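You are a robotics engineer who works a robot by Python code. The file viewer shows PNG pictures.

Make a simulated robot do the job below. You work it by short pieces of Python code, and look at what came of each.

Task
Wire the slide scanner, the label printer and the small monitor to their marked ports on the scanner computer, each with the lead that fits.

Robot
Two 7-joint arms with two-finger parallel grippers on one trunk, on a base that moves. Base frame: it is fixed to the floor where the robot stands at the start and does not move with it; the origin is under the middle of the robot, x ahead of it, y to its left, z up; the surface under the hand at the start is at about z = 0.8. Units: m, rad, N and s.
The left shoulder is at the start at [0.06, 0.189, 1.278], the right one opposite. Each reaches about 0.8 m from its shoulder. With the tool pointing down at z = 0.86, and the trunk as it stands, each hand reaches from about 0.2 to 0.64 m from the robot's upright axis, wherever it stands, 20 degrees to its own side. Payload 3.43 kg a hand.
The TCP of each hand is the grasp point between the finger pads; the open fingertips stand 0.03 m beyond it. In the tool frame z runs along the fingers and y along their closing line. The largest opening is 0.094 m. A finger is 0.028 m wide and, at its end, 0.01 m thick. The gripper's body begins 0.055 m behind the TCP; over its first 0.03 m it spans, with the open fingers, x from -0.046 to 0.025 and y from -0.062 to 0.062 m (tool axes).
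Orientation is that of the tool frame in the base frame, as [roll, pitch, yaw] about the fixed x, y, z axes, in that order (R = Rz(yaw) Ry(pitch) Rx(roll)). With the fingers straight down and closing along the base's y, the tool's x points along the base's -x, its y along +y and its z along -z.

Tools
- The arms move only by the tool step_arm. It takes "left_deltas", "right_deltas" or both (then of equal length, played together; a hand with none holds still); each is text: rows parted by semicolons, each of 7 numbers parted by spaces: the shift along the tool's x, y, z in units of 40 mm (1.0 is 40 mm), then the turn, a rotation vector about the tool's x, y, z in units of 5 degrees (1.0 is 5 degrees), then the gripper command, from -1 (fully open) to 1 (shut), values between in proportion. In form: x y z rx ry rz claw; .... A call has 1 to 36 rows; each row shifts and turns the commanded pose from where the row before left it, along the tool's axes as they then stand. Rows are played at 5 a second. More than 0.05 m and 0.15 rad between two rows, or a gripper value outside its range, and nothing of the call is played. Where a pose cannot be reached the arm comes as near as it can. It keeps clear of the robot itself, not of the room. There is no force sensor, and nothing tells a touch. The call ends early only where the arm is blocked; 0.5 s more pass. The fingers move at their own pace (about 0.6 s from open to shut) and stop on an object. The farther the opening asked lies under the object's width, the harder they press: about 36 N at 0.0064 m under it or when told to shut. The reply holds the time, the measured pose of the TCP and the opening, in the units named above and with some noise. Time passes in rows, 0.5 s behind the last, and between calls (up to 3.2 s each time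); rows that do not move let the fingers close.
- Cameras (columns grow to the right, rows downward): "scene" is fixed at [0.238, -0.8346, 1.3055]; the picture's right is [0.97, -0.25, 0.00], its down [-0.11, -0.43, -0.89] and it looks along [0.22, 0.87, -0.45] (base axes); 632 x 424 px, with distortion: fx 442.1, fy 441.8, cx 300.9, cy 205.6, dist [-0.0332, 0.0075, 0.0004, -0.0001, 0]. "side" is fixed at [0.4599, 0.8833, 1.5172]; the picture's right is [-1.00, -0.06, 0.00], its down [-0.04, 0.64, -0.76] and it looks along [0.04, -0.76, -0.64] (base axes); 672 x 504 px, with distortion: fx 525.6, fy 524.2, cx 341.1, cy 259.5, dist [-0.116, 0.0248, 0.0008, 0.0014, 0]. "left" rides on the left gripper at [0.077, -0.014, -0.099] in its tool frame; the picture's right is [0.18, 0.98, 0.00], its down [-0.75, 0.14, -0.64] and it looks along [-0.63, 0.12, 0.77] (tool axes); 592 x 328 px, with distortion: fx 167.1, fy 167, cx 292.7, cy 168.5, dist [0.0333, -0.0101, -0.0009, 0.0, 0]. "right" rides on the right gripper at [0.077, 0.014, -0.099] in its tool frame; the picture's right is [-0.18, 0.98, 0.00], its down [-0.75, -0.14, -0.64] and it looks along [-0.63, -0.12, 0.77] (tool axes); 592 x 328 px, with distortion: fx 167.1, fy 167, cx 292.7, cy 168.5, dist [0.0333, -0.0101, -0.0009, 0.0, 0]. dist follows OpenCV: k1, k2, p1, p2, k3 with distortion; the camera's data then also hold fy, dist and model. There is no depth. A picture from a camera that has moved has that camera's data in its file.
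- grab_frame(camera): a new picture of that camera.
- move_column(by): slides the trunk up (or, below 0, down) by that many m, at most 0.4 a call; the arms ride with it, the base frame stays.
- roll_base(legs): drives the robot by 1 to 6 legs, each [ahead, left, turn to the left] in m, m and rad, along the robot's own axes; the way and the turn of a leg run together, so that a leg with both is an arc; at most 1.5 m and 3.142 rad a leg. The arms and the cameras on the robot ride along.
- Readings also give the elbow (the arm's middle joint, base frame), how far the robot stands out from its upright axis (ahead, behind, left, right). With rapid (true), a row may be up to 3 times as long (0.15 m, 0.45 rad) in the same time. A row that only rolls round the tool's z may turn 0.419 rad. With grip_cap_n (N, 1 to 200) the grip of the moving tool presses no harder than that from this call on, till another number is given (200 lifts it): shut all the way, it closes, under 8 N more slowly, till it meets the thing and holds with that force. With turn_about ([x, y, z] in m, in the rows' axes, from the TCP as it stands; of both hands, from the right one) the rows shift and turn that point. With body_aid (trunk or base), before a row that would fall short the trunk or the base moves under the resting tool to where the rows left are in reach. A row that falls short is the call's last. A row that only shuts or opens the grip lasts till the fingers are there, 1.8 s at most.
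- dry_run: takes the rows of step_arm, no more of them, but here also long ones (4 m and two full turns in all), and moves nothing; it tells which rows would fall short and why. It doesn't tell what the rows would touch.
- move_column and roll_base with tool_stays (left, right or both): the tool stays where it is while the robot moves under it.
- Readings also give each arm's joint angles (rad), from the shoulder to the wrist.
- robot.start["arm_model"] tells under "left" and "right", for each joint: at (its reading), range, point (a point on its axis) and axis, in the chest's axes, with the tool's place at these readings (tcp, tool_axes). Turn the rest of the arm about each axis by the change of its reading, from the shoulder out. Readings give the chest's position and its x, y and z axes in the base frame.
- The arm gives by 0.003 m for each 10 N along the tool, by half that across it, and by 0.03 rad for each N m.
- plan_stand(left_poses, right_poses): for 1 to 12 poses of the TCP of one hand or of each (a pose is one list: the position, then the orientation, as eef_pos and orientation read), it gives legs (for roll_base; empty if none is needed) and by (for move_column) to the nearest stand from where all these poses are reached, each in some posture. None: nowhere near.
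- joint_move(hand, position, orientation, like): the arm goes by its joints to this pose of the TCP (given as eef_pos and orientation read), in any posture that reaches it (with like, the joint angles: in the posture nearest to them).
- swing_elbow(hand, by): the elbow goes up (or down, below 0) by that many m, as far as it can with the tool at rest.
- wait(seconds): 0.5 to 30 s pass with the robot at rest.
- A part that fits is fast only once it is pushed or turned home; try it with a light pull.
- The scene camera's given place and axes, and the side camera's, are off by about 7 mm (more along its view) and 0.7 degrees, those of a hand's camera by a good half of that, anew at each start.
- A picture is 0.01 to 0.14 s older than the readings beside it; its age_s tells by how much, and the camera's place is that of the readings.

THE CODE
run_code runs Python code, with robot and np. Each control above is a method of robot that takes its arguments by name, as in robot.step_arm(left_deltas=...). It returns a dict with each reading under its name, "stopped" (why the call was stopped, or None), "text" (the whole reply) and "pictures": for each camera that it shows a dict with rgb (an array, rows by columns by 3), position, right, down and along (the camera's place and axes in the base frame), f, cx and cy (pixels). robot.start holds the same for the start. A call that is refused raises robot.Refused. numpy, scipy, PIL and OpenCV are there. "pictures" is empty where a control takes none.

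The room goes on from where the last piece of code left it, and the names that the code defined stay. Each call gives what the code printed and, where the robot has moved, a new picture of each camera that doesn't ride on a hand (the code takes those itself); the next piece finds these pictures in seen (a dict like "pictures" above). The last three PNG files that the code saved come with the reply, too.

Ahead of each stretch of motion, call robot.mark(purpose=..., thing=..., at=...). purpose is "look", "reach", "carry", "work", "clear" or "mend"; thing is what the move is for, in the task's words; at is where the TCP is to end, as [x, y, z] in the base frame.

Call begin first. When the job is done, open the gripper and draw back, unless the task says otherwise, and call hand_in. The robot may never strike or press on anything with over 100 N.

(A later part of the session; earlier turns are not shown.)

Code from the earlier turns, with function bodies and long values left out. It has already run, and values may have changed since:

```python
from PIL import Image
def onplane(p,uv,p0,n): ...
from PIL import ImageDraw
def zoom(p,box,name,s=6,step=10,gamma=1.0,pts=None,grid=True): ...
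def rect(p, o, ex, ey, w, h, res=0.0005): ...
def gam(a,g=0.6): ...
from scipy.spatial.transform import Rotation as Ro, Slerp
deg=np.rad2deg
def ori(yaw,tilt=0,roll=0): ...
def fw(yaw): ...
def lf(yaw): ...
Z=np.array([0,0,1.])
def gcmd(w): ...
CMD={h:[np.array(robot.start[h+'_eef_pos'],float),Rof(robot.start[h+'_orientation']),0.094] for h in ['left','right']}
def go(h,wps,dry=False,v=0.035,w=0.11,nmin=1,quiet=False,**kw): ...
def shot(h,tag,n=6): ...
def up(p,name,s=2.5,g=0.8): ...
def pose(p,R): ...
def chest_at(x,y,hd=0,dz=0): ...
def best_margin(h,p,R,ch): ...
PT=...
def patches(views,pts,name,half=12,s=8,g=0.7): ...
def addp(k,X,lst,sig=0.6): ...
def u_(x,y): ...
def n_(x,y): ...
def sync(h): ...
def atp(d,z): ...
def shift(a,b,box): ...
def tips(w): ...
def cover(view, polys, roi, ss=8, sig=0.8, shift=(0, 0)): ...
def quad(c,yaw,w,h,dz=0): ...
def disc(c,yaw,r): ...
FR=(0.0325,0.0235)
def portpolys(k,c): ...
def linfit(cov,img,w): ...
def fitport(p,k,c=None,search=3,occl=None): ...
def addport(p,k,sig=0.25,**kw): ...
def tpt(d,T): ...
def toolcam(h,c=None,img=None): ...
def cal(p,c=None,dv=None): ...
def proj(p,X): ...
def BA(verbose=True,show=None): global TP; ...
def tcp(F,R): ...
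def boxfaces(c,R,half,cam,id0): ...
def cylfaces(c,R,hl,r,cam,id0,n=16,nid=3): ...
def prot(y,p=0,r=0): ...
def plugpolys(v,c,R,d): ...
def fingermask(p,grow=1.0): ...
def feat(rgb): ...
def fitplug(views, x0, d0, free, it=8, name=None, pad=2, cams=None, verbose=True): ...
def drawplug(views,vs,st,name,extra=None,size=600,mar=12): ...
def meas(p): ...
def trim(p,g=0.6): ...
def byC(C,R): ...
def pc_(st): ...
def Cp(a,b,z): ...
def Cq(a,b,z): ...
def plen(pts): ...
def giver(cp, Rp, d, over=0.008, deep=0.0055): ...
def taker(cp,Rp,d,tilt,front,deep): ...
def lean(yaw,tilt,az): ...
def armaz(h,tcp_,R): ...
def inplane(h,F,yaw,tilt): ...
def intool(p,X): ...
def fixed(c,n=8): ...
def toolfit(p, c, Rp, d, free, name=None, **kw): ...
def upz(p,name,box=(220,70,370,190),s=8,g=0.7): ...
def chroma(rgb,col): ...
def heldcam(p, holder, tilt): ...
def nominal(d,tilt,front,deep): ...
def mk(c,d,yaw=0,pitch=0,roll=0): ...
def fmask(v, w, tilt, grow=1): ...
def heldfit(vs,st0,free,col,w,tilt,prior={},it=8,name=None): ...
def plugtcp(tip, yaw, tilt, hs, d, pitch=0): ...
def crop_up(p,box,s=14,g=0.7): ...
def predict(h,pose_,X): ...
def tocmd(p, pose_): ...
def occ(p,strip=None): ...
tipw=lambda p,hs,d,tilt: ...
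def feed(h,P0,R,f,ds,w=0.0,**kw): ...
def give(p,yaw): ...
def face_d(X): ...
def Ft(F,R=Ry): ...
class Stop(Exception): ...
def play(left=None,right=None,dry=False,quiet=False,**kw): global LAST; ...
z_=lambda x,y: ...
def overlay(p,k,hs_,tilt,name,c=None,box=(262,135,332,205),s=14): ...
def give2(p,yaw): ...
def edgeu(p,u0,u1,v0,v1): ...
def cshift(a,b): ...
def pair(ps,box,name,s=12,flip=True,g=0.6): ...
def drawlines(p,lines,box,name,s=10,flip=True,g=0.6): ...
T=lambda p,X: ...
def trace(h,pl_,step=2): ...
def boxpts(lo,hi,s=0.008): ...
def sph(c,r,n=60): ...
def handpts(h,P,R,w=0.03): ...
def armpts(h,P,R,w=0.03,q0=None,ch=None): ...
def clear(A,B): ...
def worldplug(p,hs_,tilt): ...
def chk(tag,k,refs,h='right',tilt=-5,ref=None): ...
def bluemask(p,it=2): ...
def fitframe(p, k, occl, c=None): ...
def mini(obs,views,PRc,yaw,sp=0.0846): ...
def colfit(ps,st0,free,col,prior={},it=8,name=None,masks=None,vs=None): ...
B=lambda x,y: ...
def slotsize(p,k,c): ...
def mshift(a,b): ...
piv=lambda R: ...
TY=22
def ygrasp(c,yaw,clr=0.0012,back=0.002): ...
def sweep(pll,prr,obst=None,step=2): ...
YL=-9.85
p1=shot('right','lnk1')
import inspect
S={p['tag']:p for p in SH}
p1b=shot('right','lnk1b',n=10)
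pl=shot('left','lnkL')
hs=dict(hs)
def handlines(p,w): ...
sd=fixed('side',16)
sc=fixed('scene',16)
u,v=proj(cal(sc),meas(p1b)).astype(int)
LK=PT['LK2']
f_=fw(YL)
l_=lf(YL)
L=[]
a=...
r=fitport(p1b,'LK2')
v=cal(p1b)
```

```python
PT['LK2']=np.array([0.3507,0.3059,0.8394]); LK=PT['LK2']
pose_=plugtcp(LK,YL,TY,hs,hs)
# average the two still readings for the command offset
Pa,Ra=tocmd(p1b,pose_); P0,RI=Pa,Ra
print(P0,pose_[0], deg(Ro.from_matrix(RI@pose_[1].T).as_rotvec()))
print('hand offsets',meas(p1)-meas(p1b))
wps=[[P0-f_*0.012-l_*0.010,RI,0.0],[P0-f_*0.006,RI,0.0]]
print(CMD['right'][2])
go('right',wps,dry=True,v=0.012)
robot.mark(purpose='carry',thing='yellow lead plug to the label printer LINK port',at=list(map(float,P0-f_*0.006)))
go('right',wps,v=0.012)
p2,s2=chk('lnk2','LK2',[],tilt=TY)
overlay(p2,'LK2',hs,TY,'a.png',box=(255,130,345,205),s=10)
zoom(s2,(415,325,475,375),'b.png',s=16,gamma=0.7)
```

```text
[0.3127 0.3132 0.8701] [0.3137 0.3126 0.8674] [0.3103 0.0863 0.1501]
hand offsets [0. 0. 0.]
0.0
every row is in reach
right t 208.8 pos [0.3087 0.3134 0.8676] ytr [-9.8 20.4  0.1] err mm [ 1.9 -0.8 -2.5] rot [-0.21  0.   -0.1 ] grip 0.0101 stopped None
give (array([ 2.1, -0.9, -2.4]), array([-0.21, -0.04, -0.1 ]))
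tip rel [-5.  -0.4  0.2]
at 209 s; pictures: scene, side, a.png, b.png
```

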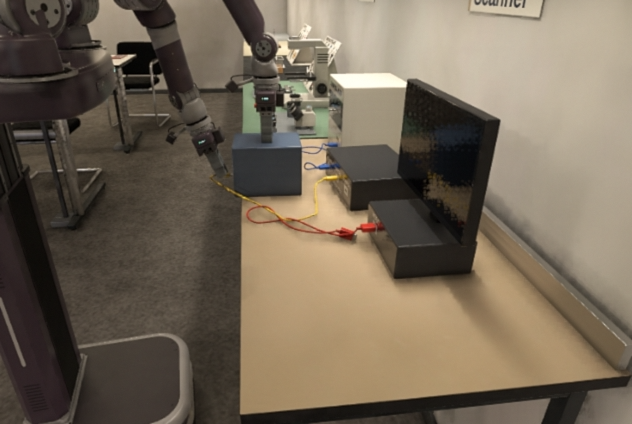

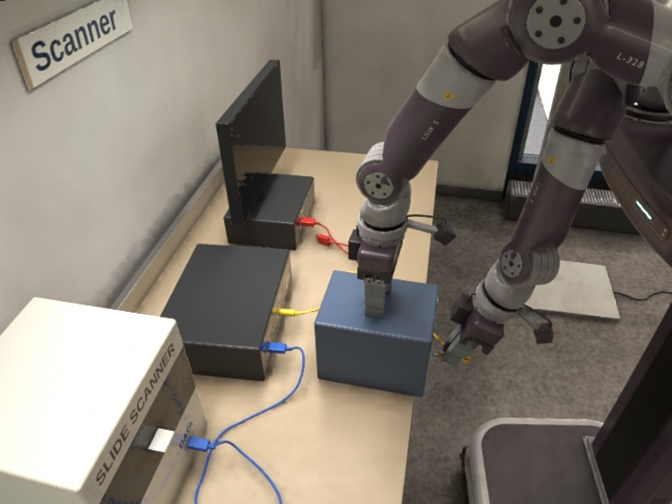

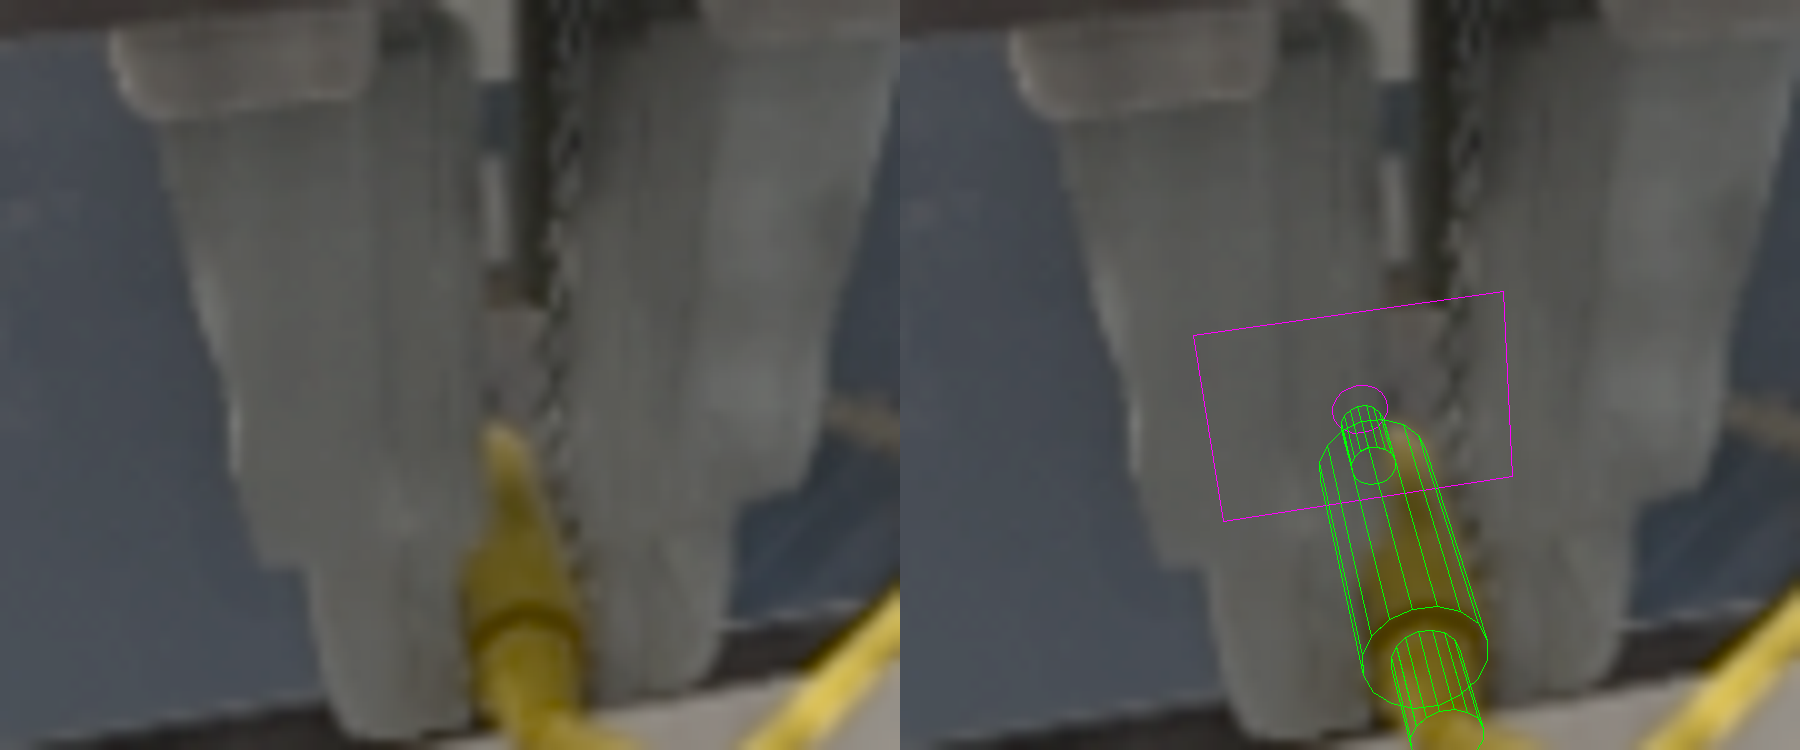

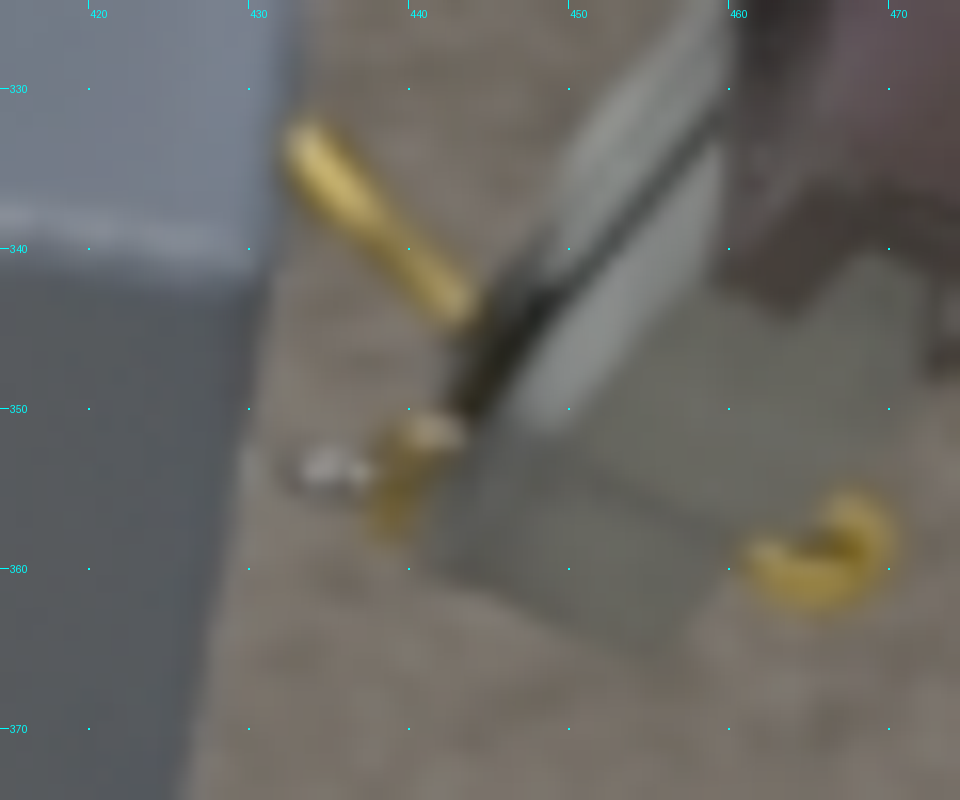

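```python
def facemap(p,c,res=0.0002):
    return rect(cal(p),c+l_*0.075+Z*0.05,-l_,-Z,0.15,0.095,res)
A=facemap(p1b,LK);B=facemap(p2,LK)
def mark_(a):
    im=Image.fromarray(gam(a,0.6)).resize((1500,950),Image.BICUBIC); d=ImageDraw.Draw(im)
    d.line([750,0,750,950],fill=(255,0,255)); d.line([0,500,1500,500],fill=(255,0,255)); return np.array(im)
a=mark_(A);b=mark_(B)
Image.fromarray(np.hstack([a[:700,500:1000],b[:700,500:1000]])).resize((1500,1050)).save('a.png')
Image.fromarray(np.vstack([a[500:],b[500:]])).save('b.png')
# profiles in the slit
xs=slice(385,405)
for nm,I in (('A',A),('B',B)):
    print(nm,'col',I[25:260:5,392:402].mean((1,2)).round().astype(int))
    print(nm,'row',I[130:150,360:420:2].mean((0,2)).round().astype(int))
```

```text
A col [ 15  52  92 100  97  97  97  98  93  66  38  36  37  37  37  36  40  60  71  74  72  69  68  72  80  88  95  99  84  50  36  35  34  39  56  75  76
  75  74  74  74  75  75  73  70  66  68]
A row [ 99 104  98  86  69  54  49  54  64  75  83  85  82  76  65  57  54  59  69  82  93  96  89  74  56  42  35  37  49  67]
B col [58 62 49 39 35 35 37 38 36 31 30 30 29 28 26 27 29 34 37 37 36 37 38 40 40 41 44 44 36 28 26 28 28 29 38 40 39 39 40 40 39 37 35 33 30 31 32]
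B row [40 40 41 41 40 38 37 37 38 39 38 37 35 33 31 30 29 32 36 42 49 54 53 48 40 32 26 20 18 16]
at 209 s; pictures: a.png, b.png
```

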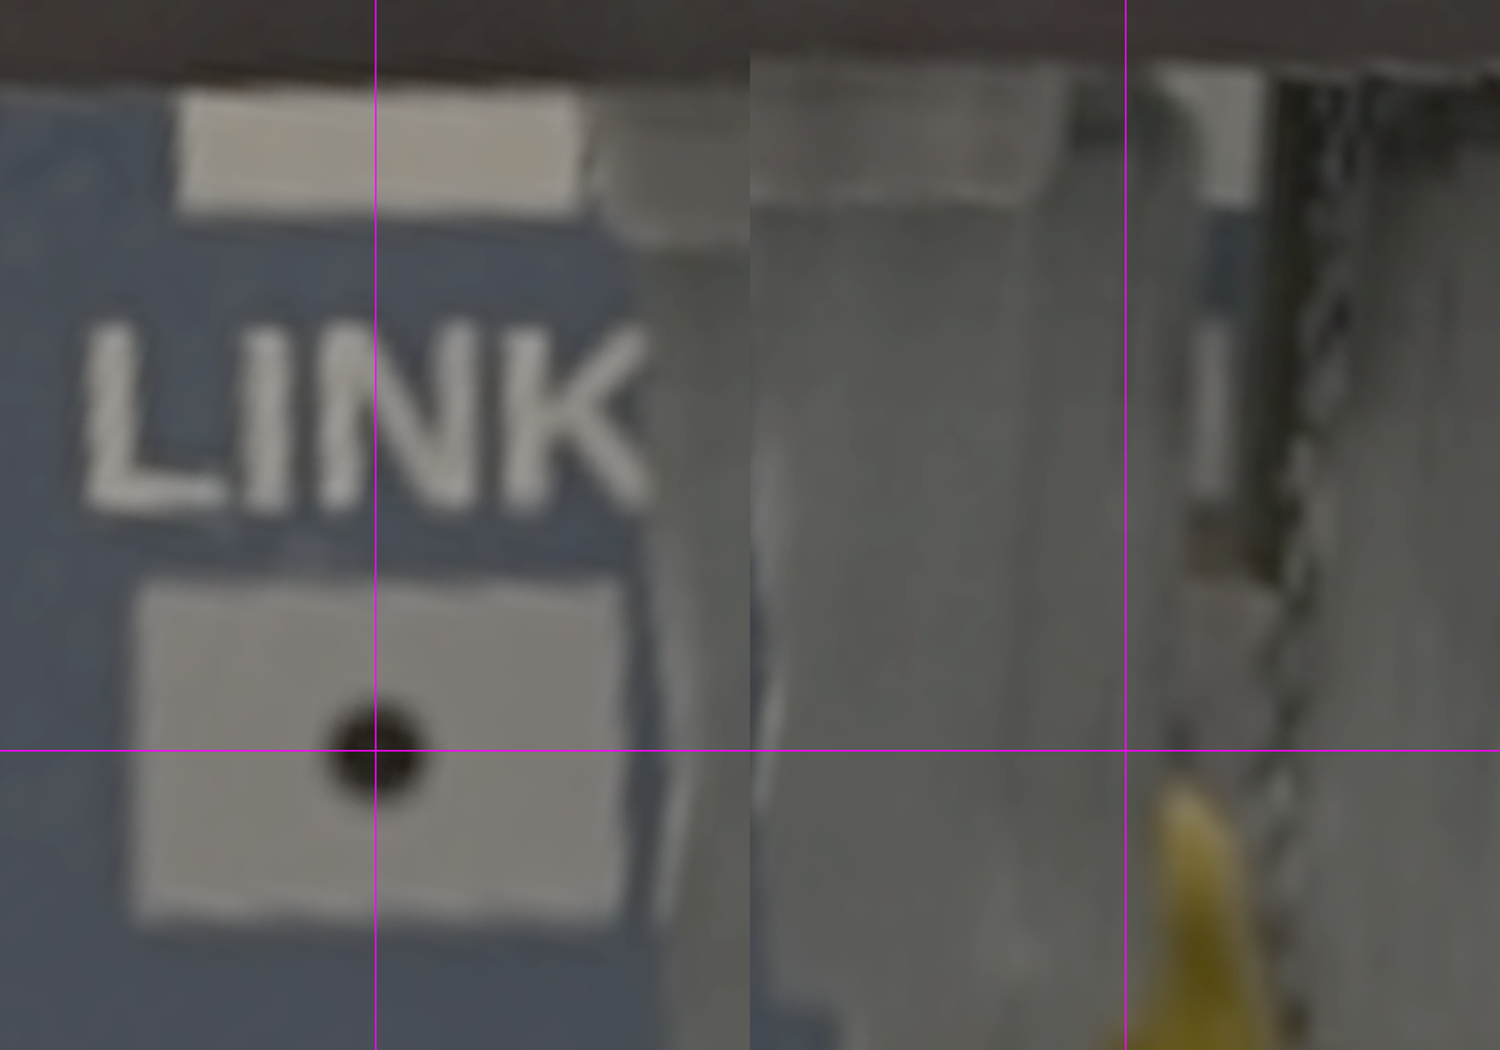

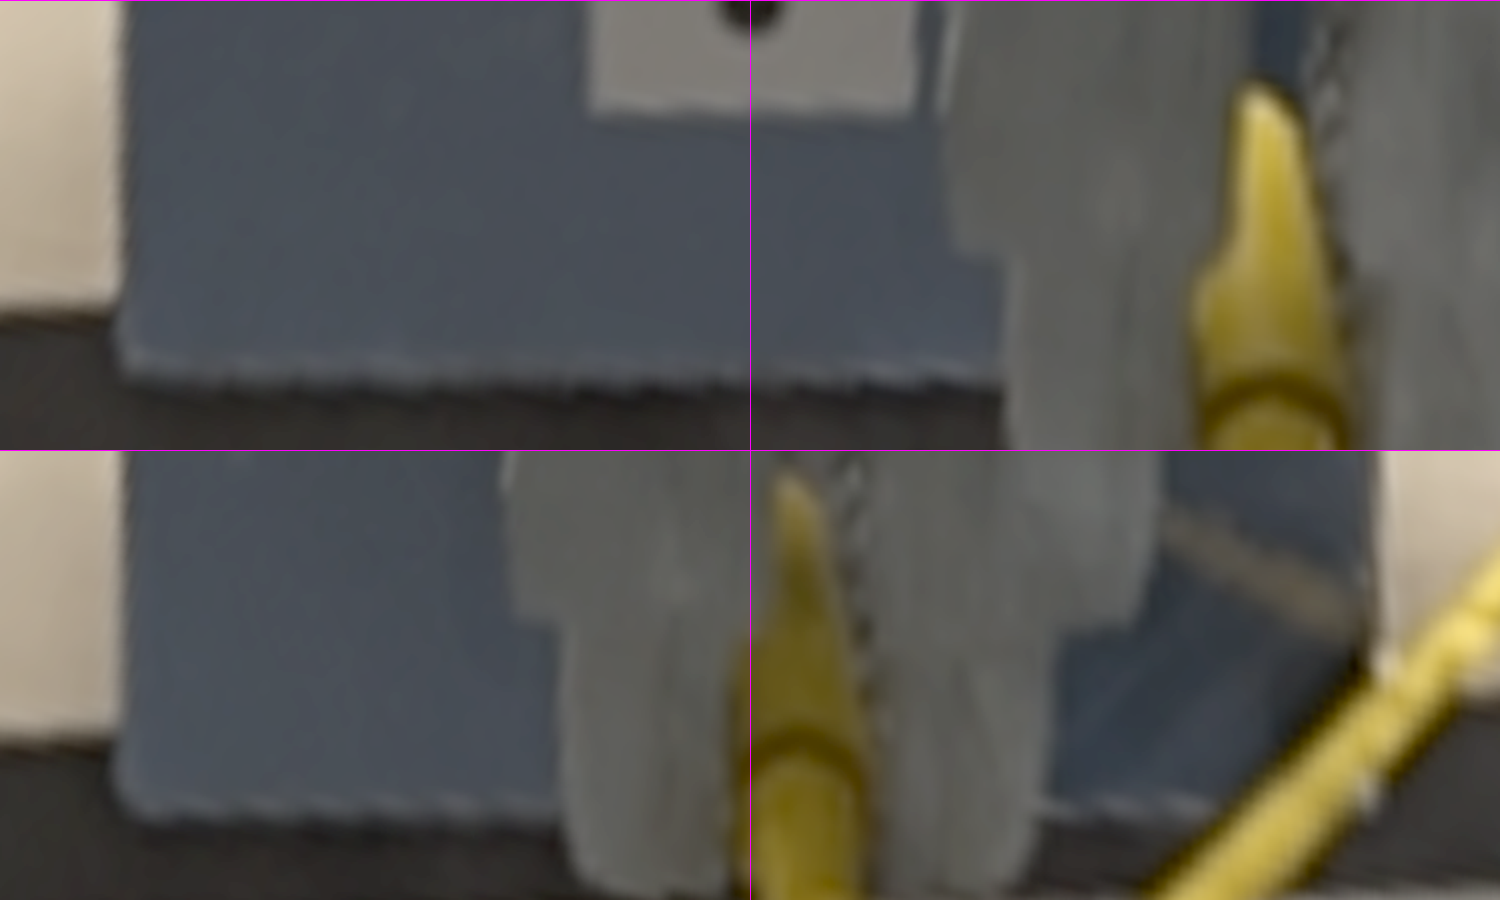

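```python
P0=P0-Z*0.0002
robot.mark(purpose='work',thing='yellow lead plug into the label printer LINK port',at=list(map(float,P0+f_*0.0105)))
feed('right',P0,RI,f_,[-0.004,-0.002,0,0.0015,0.003,0.0045,0.006])
p3,s3=chk('lnk3','LK2',[],tilt=TY)
print('printer shift',shift(s2,s3,(312,365,335,390))[0].round(2))
overlay(p3,'LK2',hs,TY,'a.png',box=(255,130,345,205),s=10)
zoom(s3,(415,325,475,375),'b.png',s=16,gamma=0.7)
```

```text
give (array([-1.8, -0.7, -1.1]), array([-0.1 ,  0.14, -0.06]))
tip rel [ 3.  -0.1  1.2]
printer shift [-0.03  0.03]
at 211 s; pictures: scene, side, a.png, b.png
```

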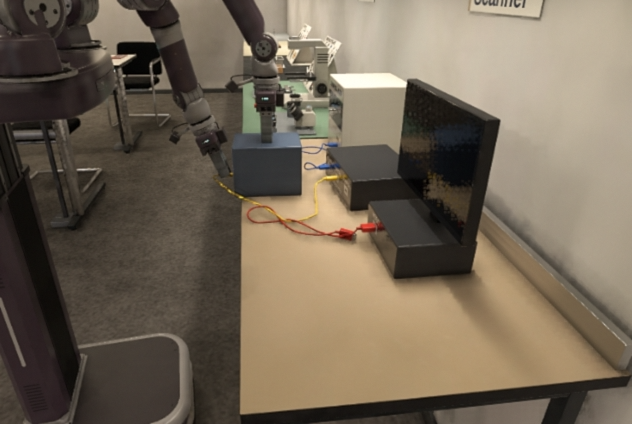

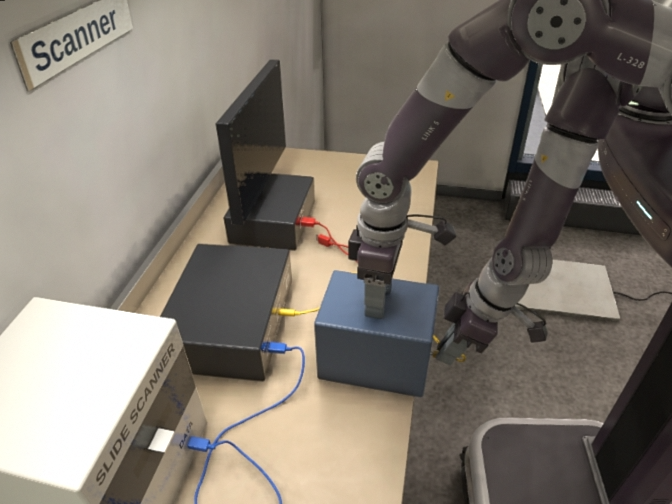

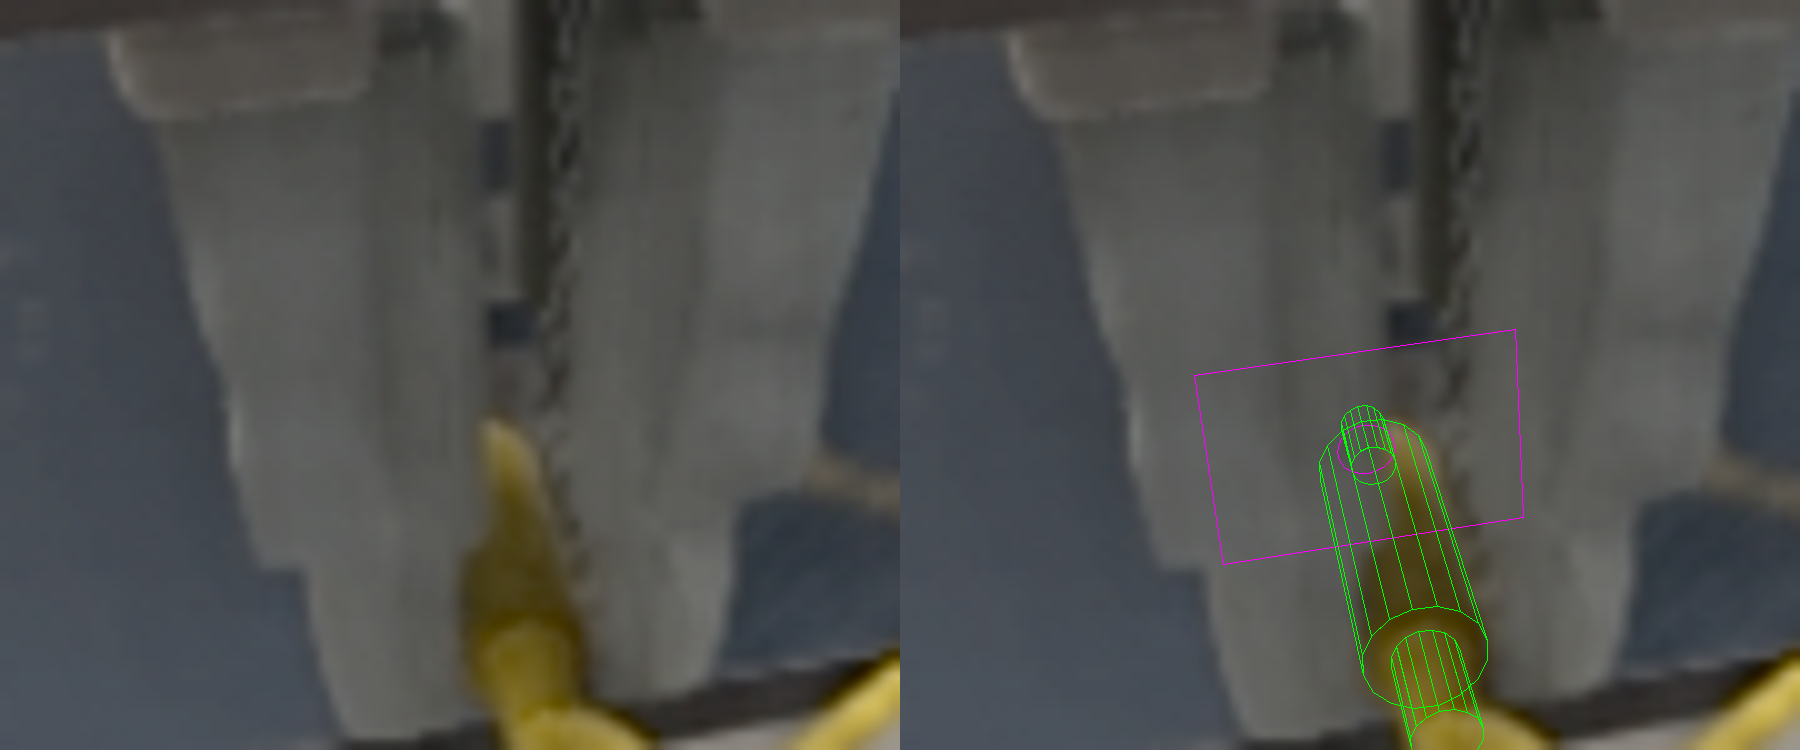

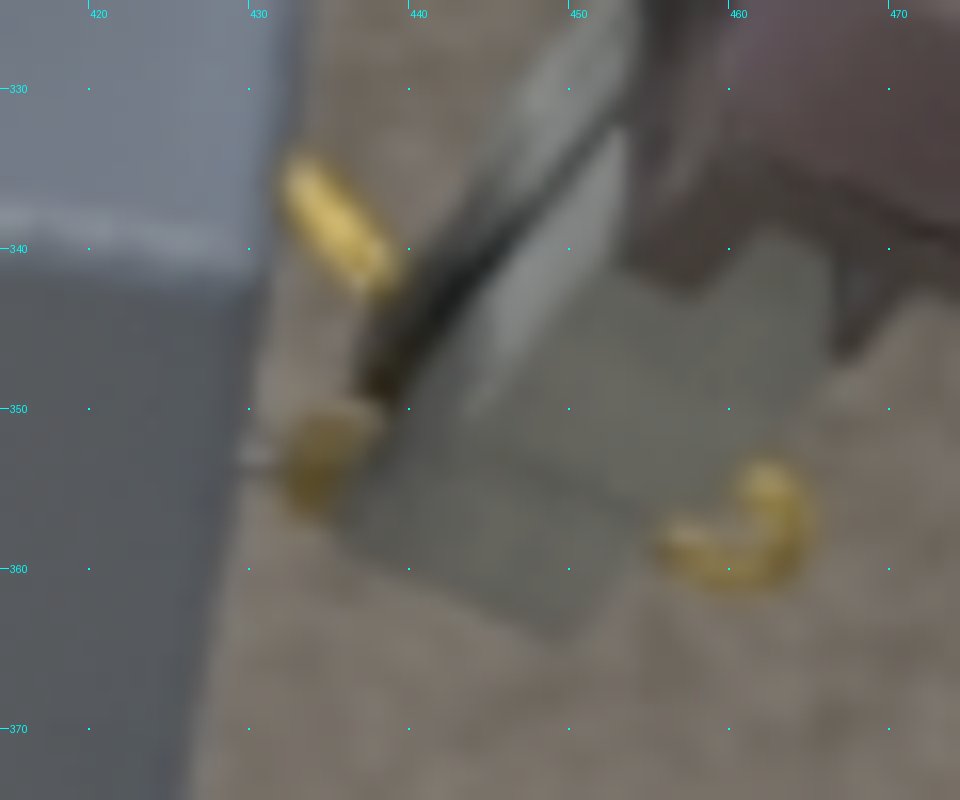

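```python
P0=P0-Z*0.0006
feed('right',P0,RI,f_,[0.0075,0.009,0.0105,0.012,0.013])
p4,s4=chk('lnk4','LK2',[],tilt=TY)
print('printer shift',shift(s2,s4,(312,365,335,390))[0].round(2))
overlay(p4,'LK2',hs,TY,'a.png',box=(255,130,345,205),s=10)
zoom(s4,(415,325,475,375),'b.png',s=16,gamma=0.7)
```

```text
give (array([-2.9, -1.4, -1.8]), array([-0.1 ,  0.42, -0.  ]))
tip rel [ 8.7 -0.8 -0.3]
printer shift [-0.32 -0.12]
at 212 s; pictures: scene, side, a.png, b.png
```

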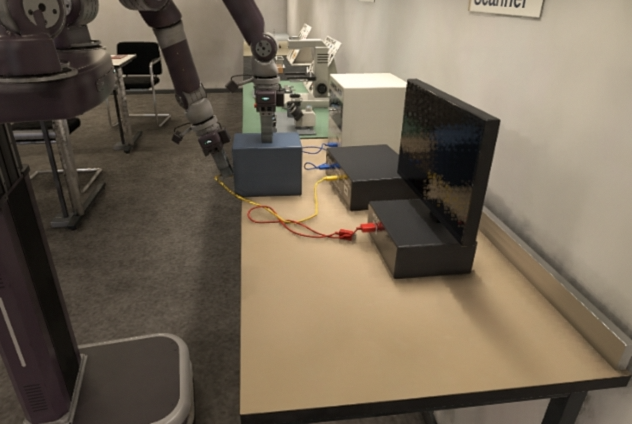

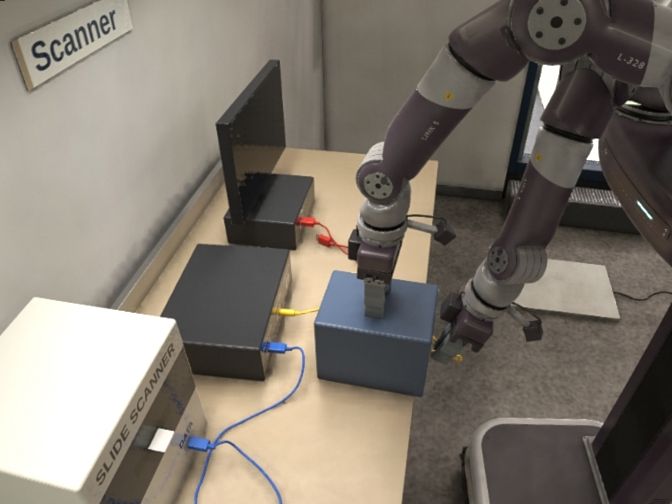

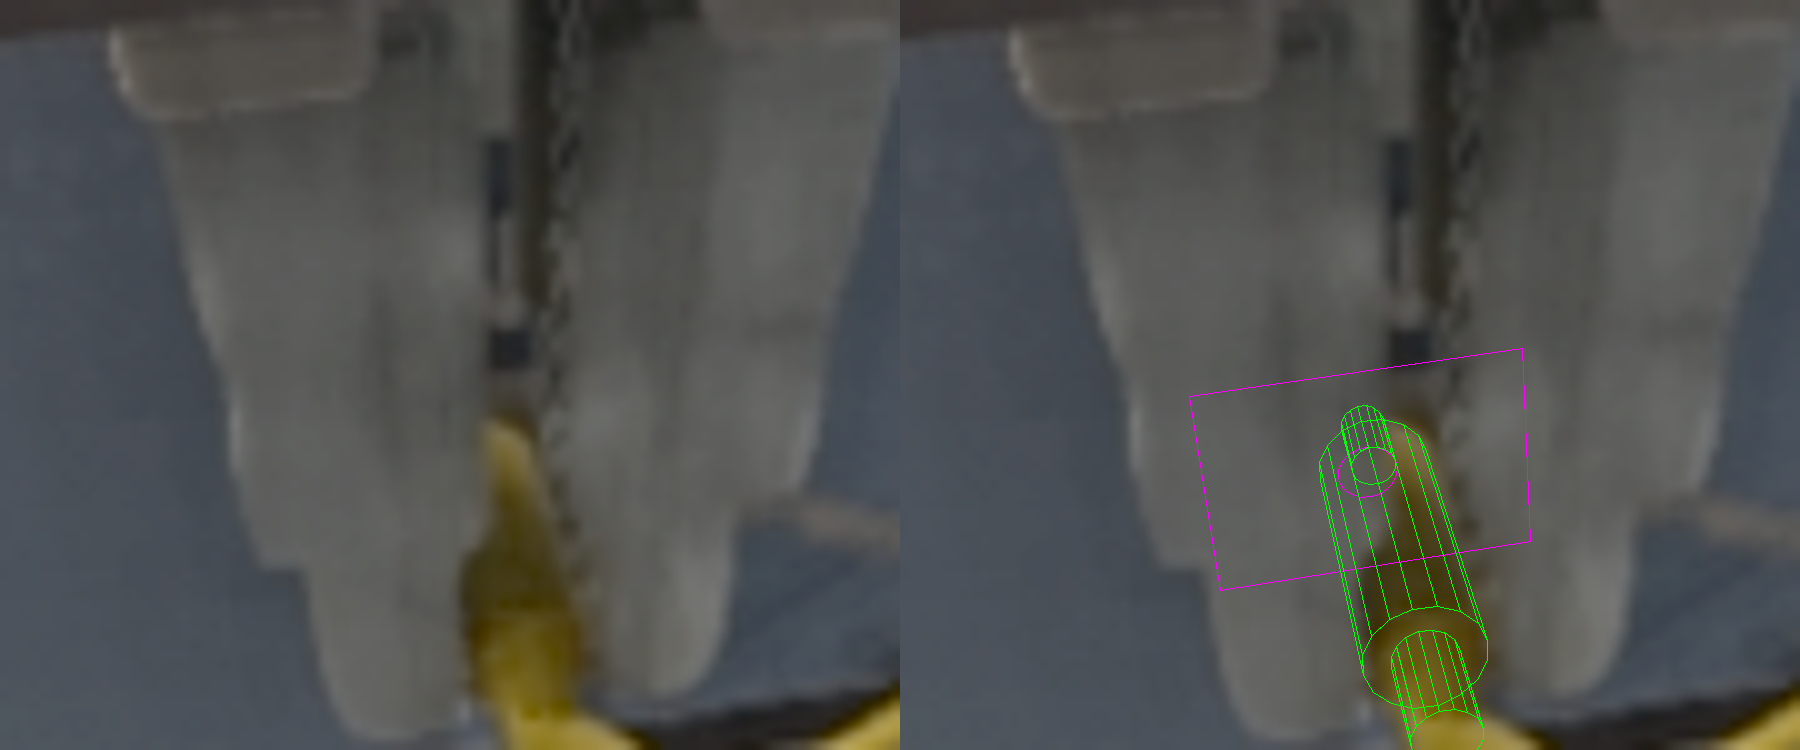

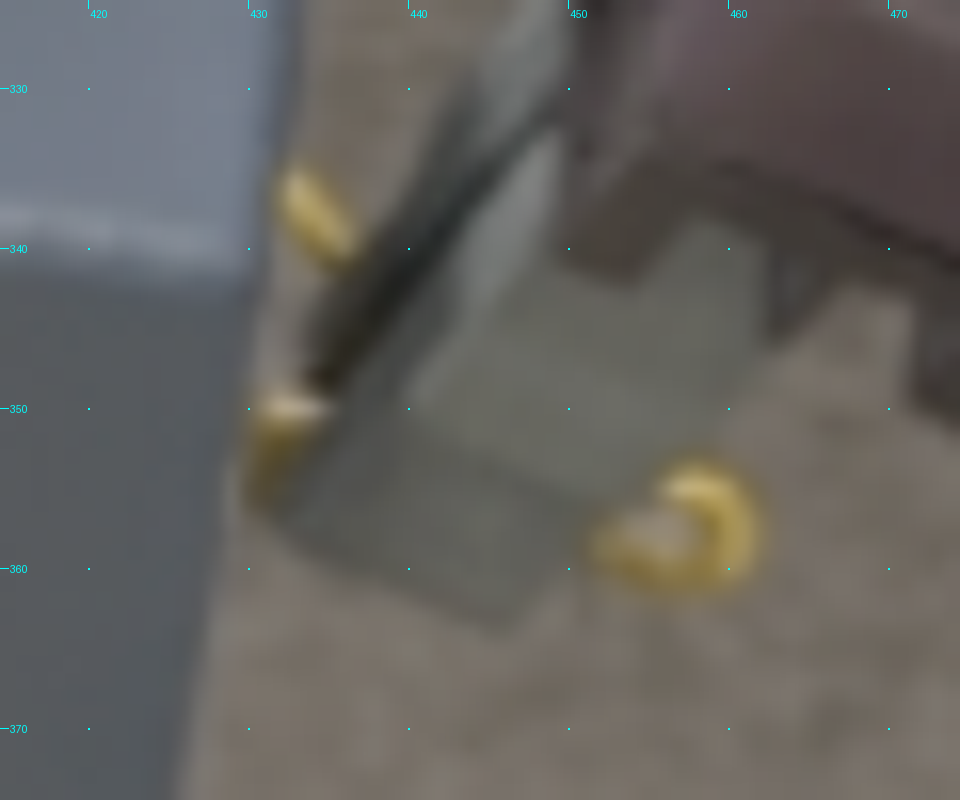

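```python
def slit(p):
    g=p['rgb'].astype(float).mean(2)[:,294:296].mean(1); return g[160:192].round().astype(int)
feed('right',P0,RI,f_,[0.014,0.015])
p5,s5=chk('lnk5','LK2',[],tilt=TY); print('printer shift',shift(s2,s5,(312,365,335,390))[0].round(2))
print('4->5 printer corner in hand cam',shift(p4,p5,(352,105,385,135))[0].round(2))
up(p5,'a.png')
pair([p3,p4,p5],(280,140,312,205),'b.png',s=14)
pair([s3,s4,s5],(420,335,455,370),'c.png',s=14,flip=False)
```

```text
give (array([-4.8, -1.2, -1.6]), array([-0.21,  0.37,  0.02]))
tip rel [ 8.9 -0.7 -0. ]
printer shift [-0.39 -0.06]
4->5 printer corner in hand cam [0.18 0.07]
at 212 s; pictures: scene, side, a.png, b.png, c.png
```

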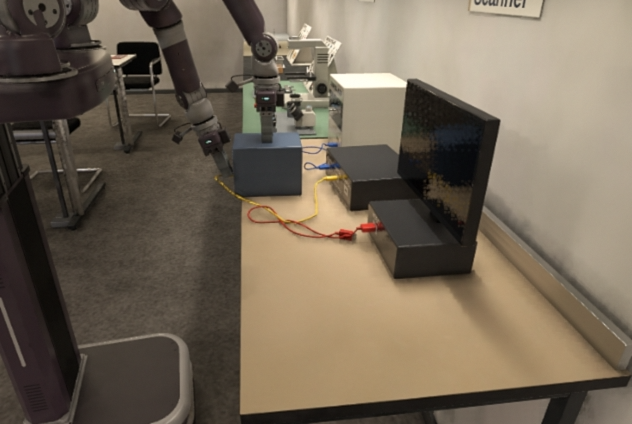

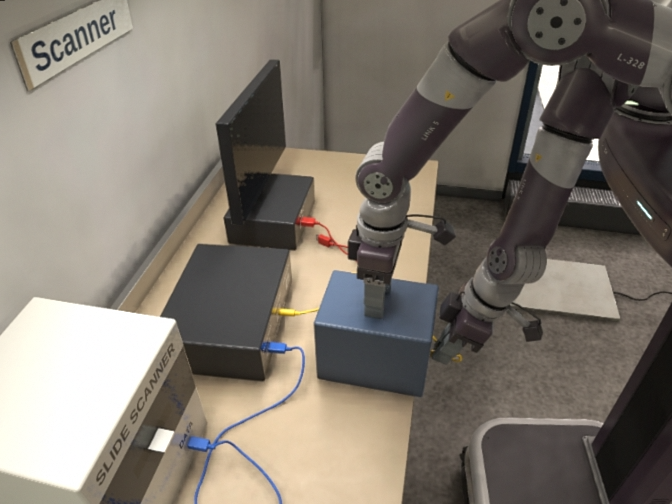

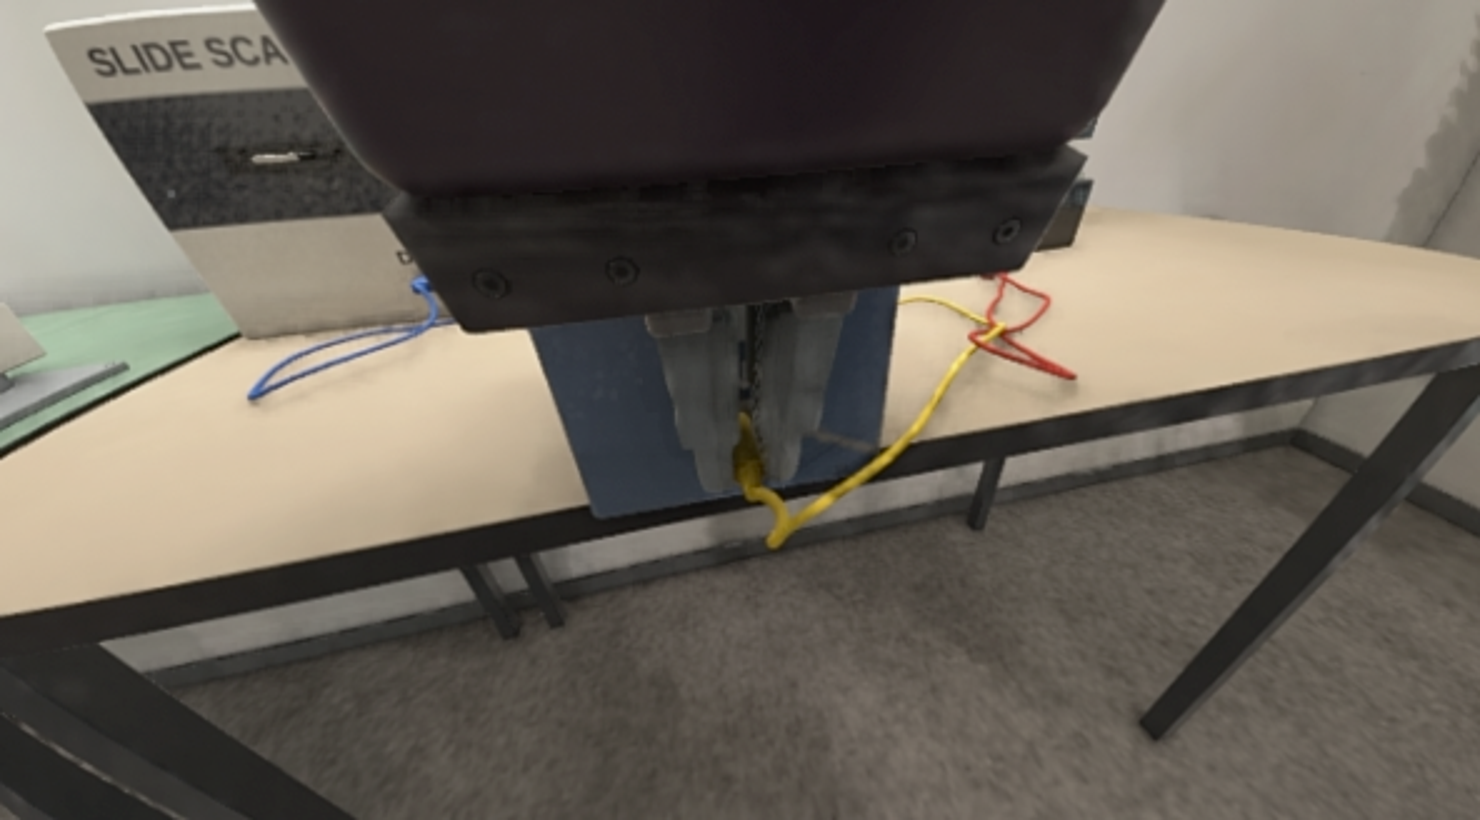

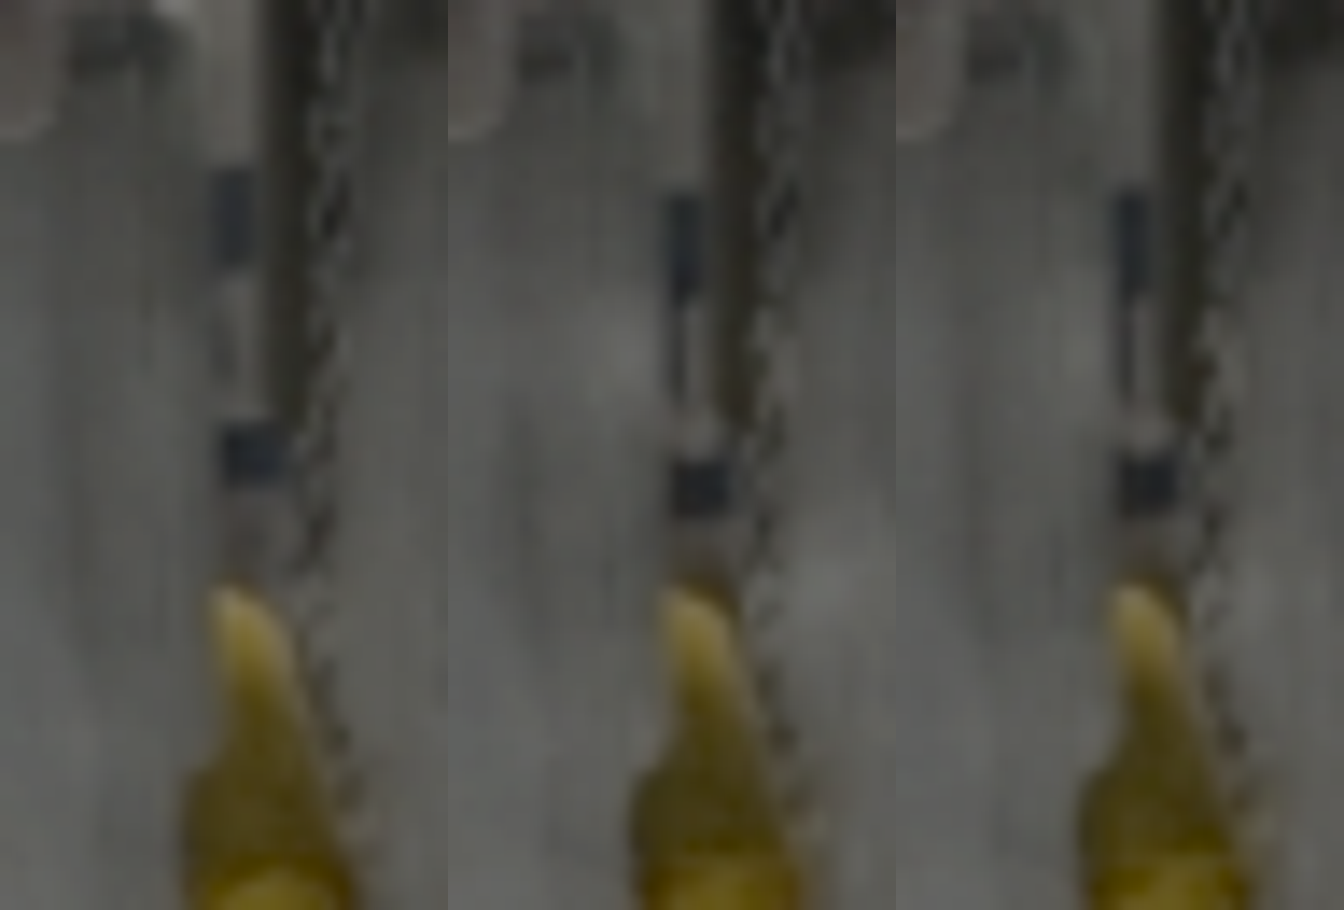

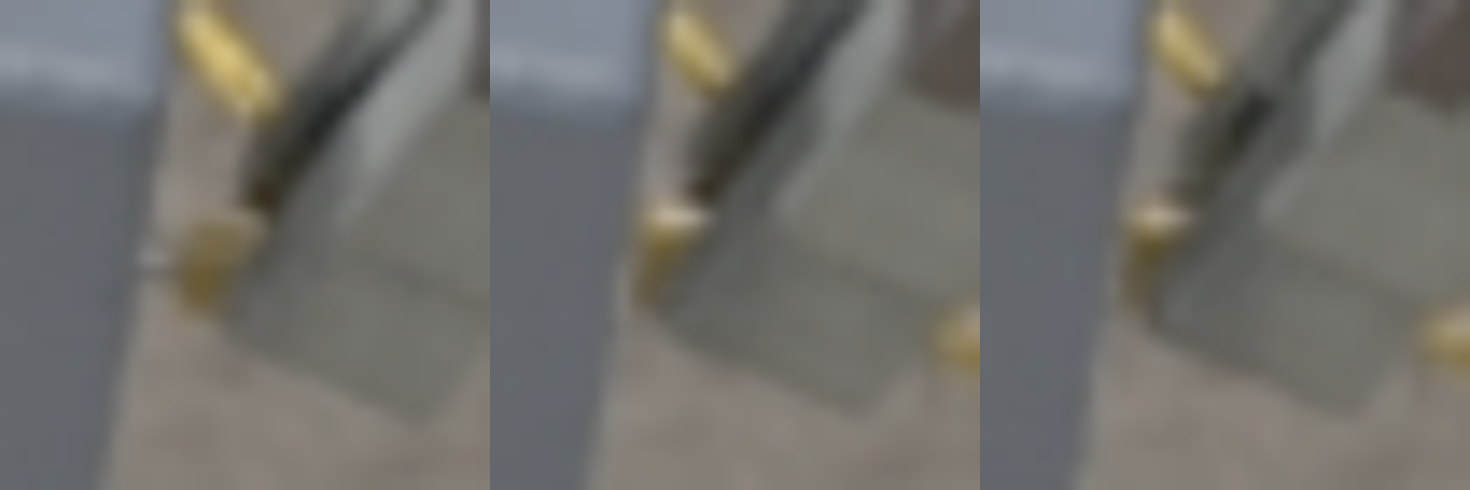

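```python
robot.mark(purpose='work',thing='light pull on the yellow plug in the label printer LINK port',at=list(map(float,P0+f_*0.006)))
feed('right',P0,RI,f_,[0.012,0.009,0.007,0.0058])
p6,s6=chk('lnk6','LK2',[],tilt=TY); print('printer shift',shift(s2,s6,(312,365,335,390))[0].round(2))
pair([p3,p5,p6],(280,140,312,205),'b.png',s=14)
pair([s3,s5,s6],(420,335,455,370),'c.png',s=14,flip=False)
```

```text
give (array([ 5. , -1.5, -2.1]), array([-0.1 , -0.38, -0.12]))
tip rel [ 9.8 -1.  -0. ]
printer shift [-0.41 -0.07]
at 213 s; pictures: scene, side, b.png, c.png
```

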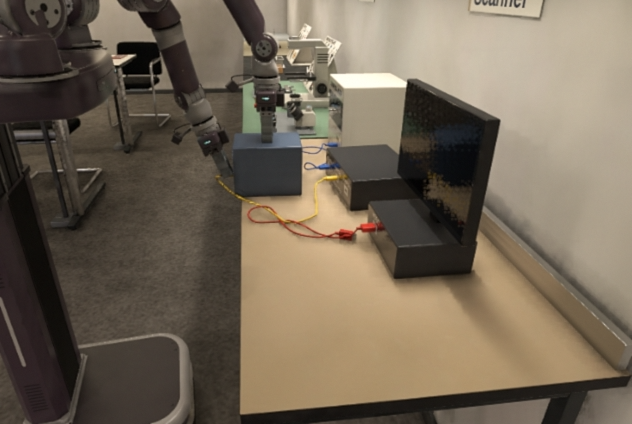

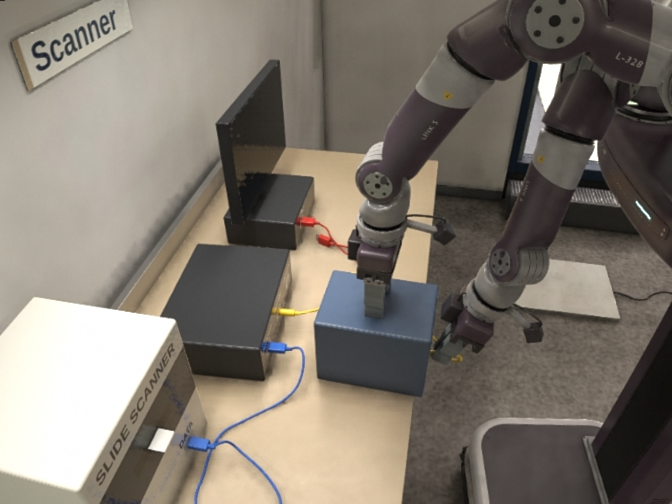

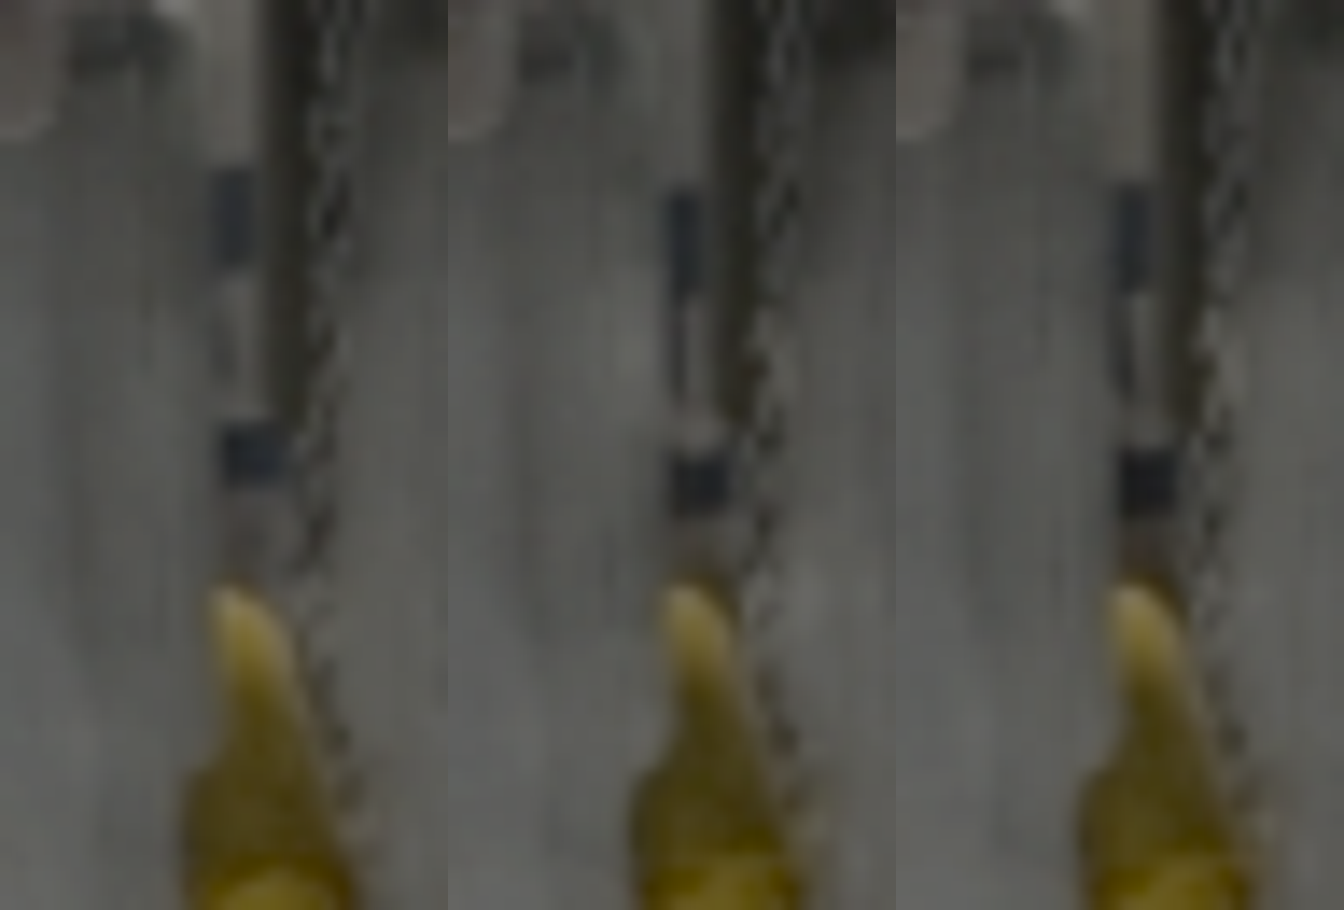

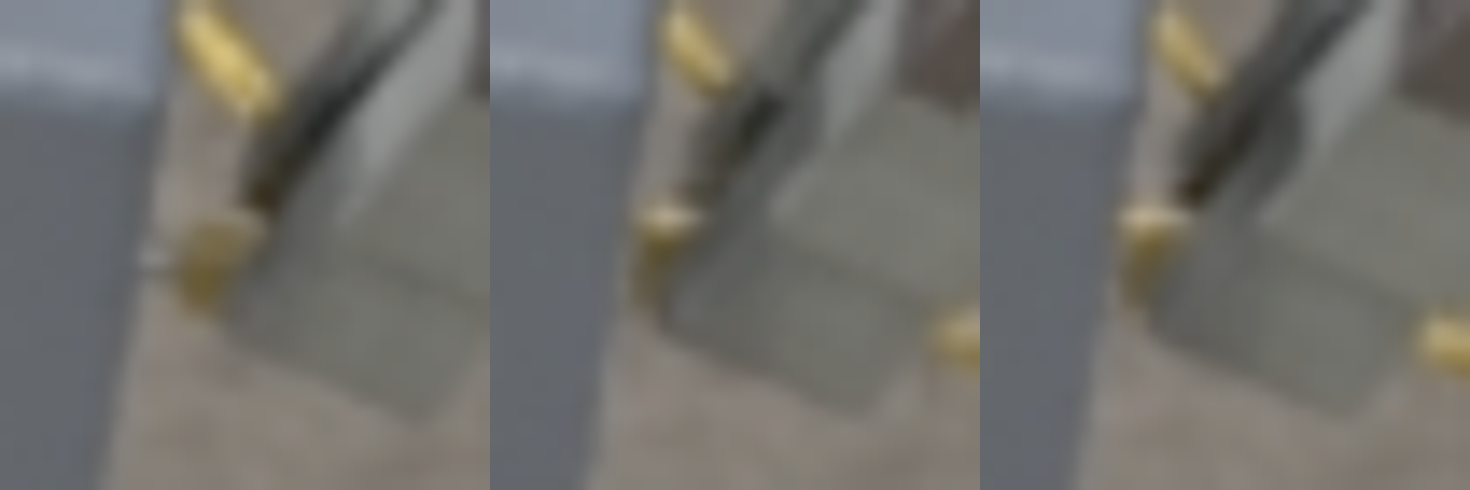

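```python
pl=shot('left','Elook',n=10); sc=fixed('scene',12); sd=fixed('side',12)
zoom(sc,(325,215,390,250),'a.png',s=18,gamma=0.7)
zoom(sd,(290,210,355,260),'b.png',s=18,gamma=0.7)
upz(pl,'c.png',box=(90,125,150,190),s=16)
```

```text
at 213 s; pictures: a.png, b.png, c.png
```

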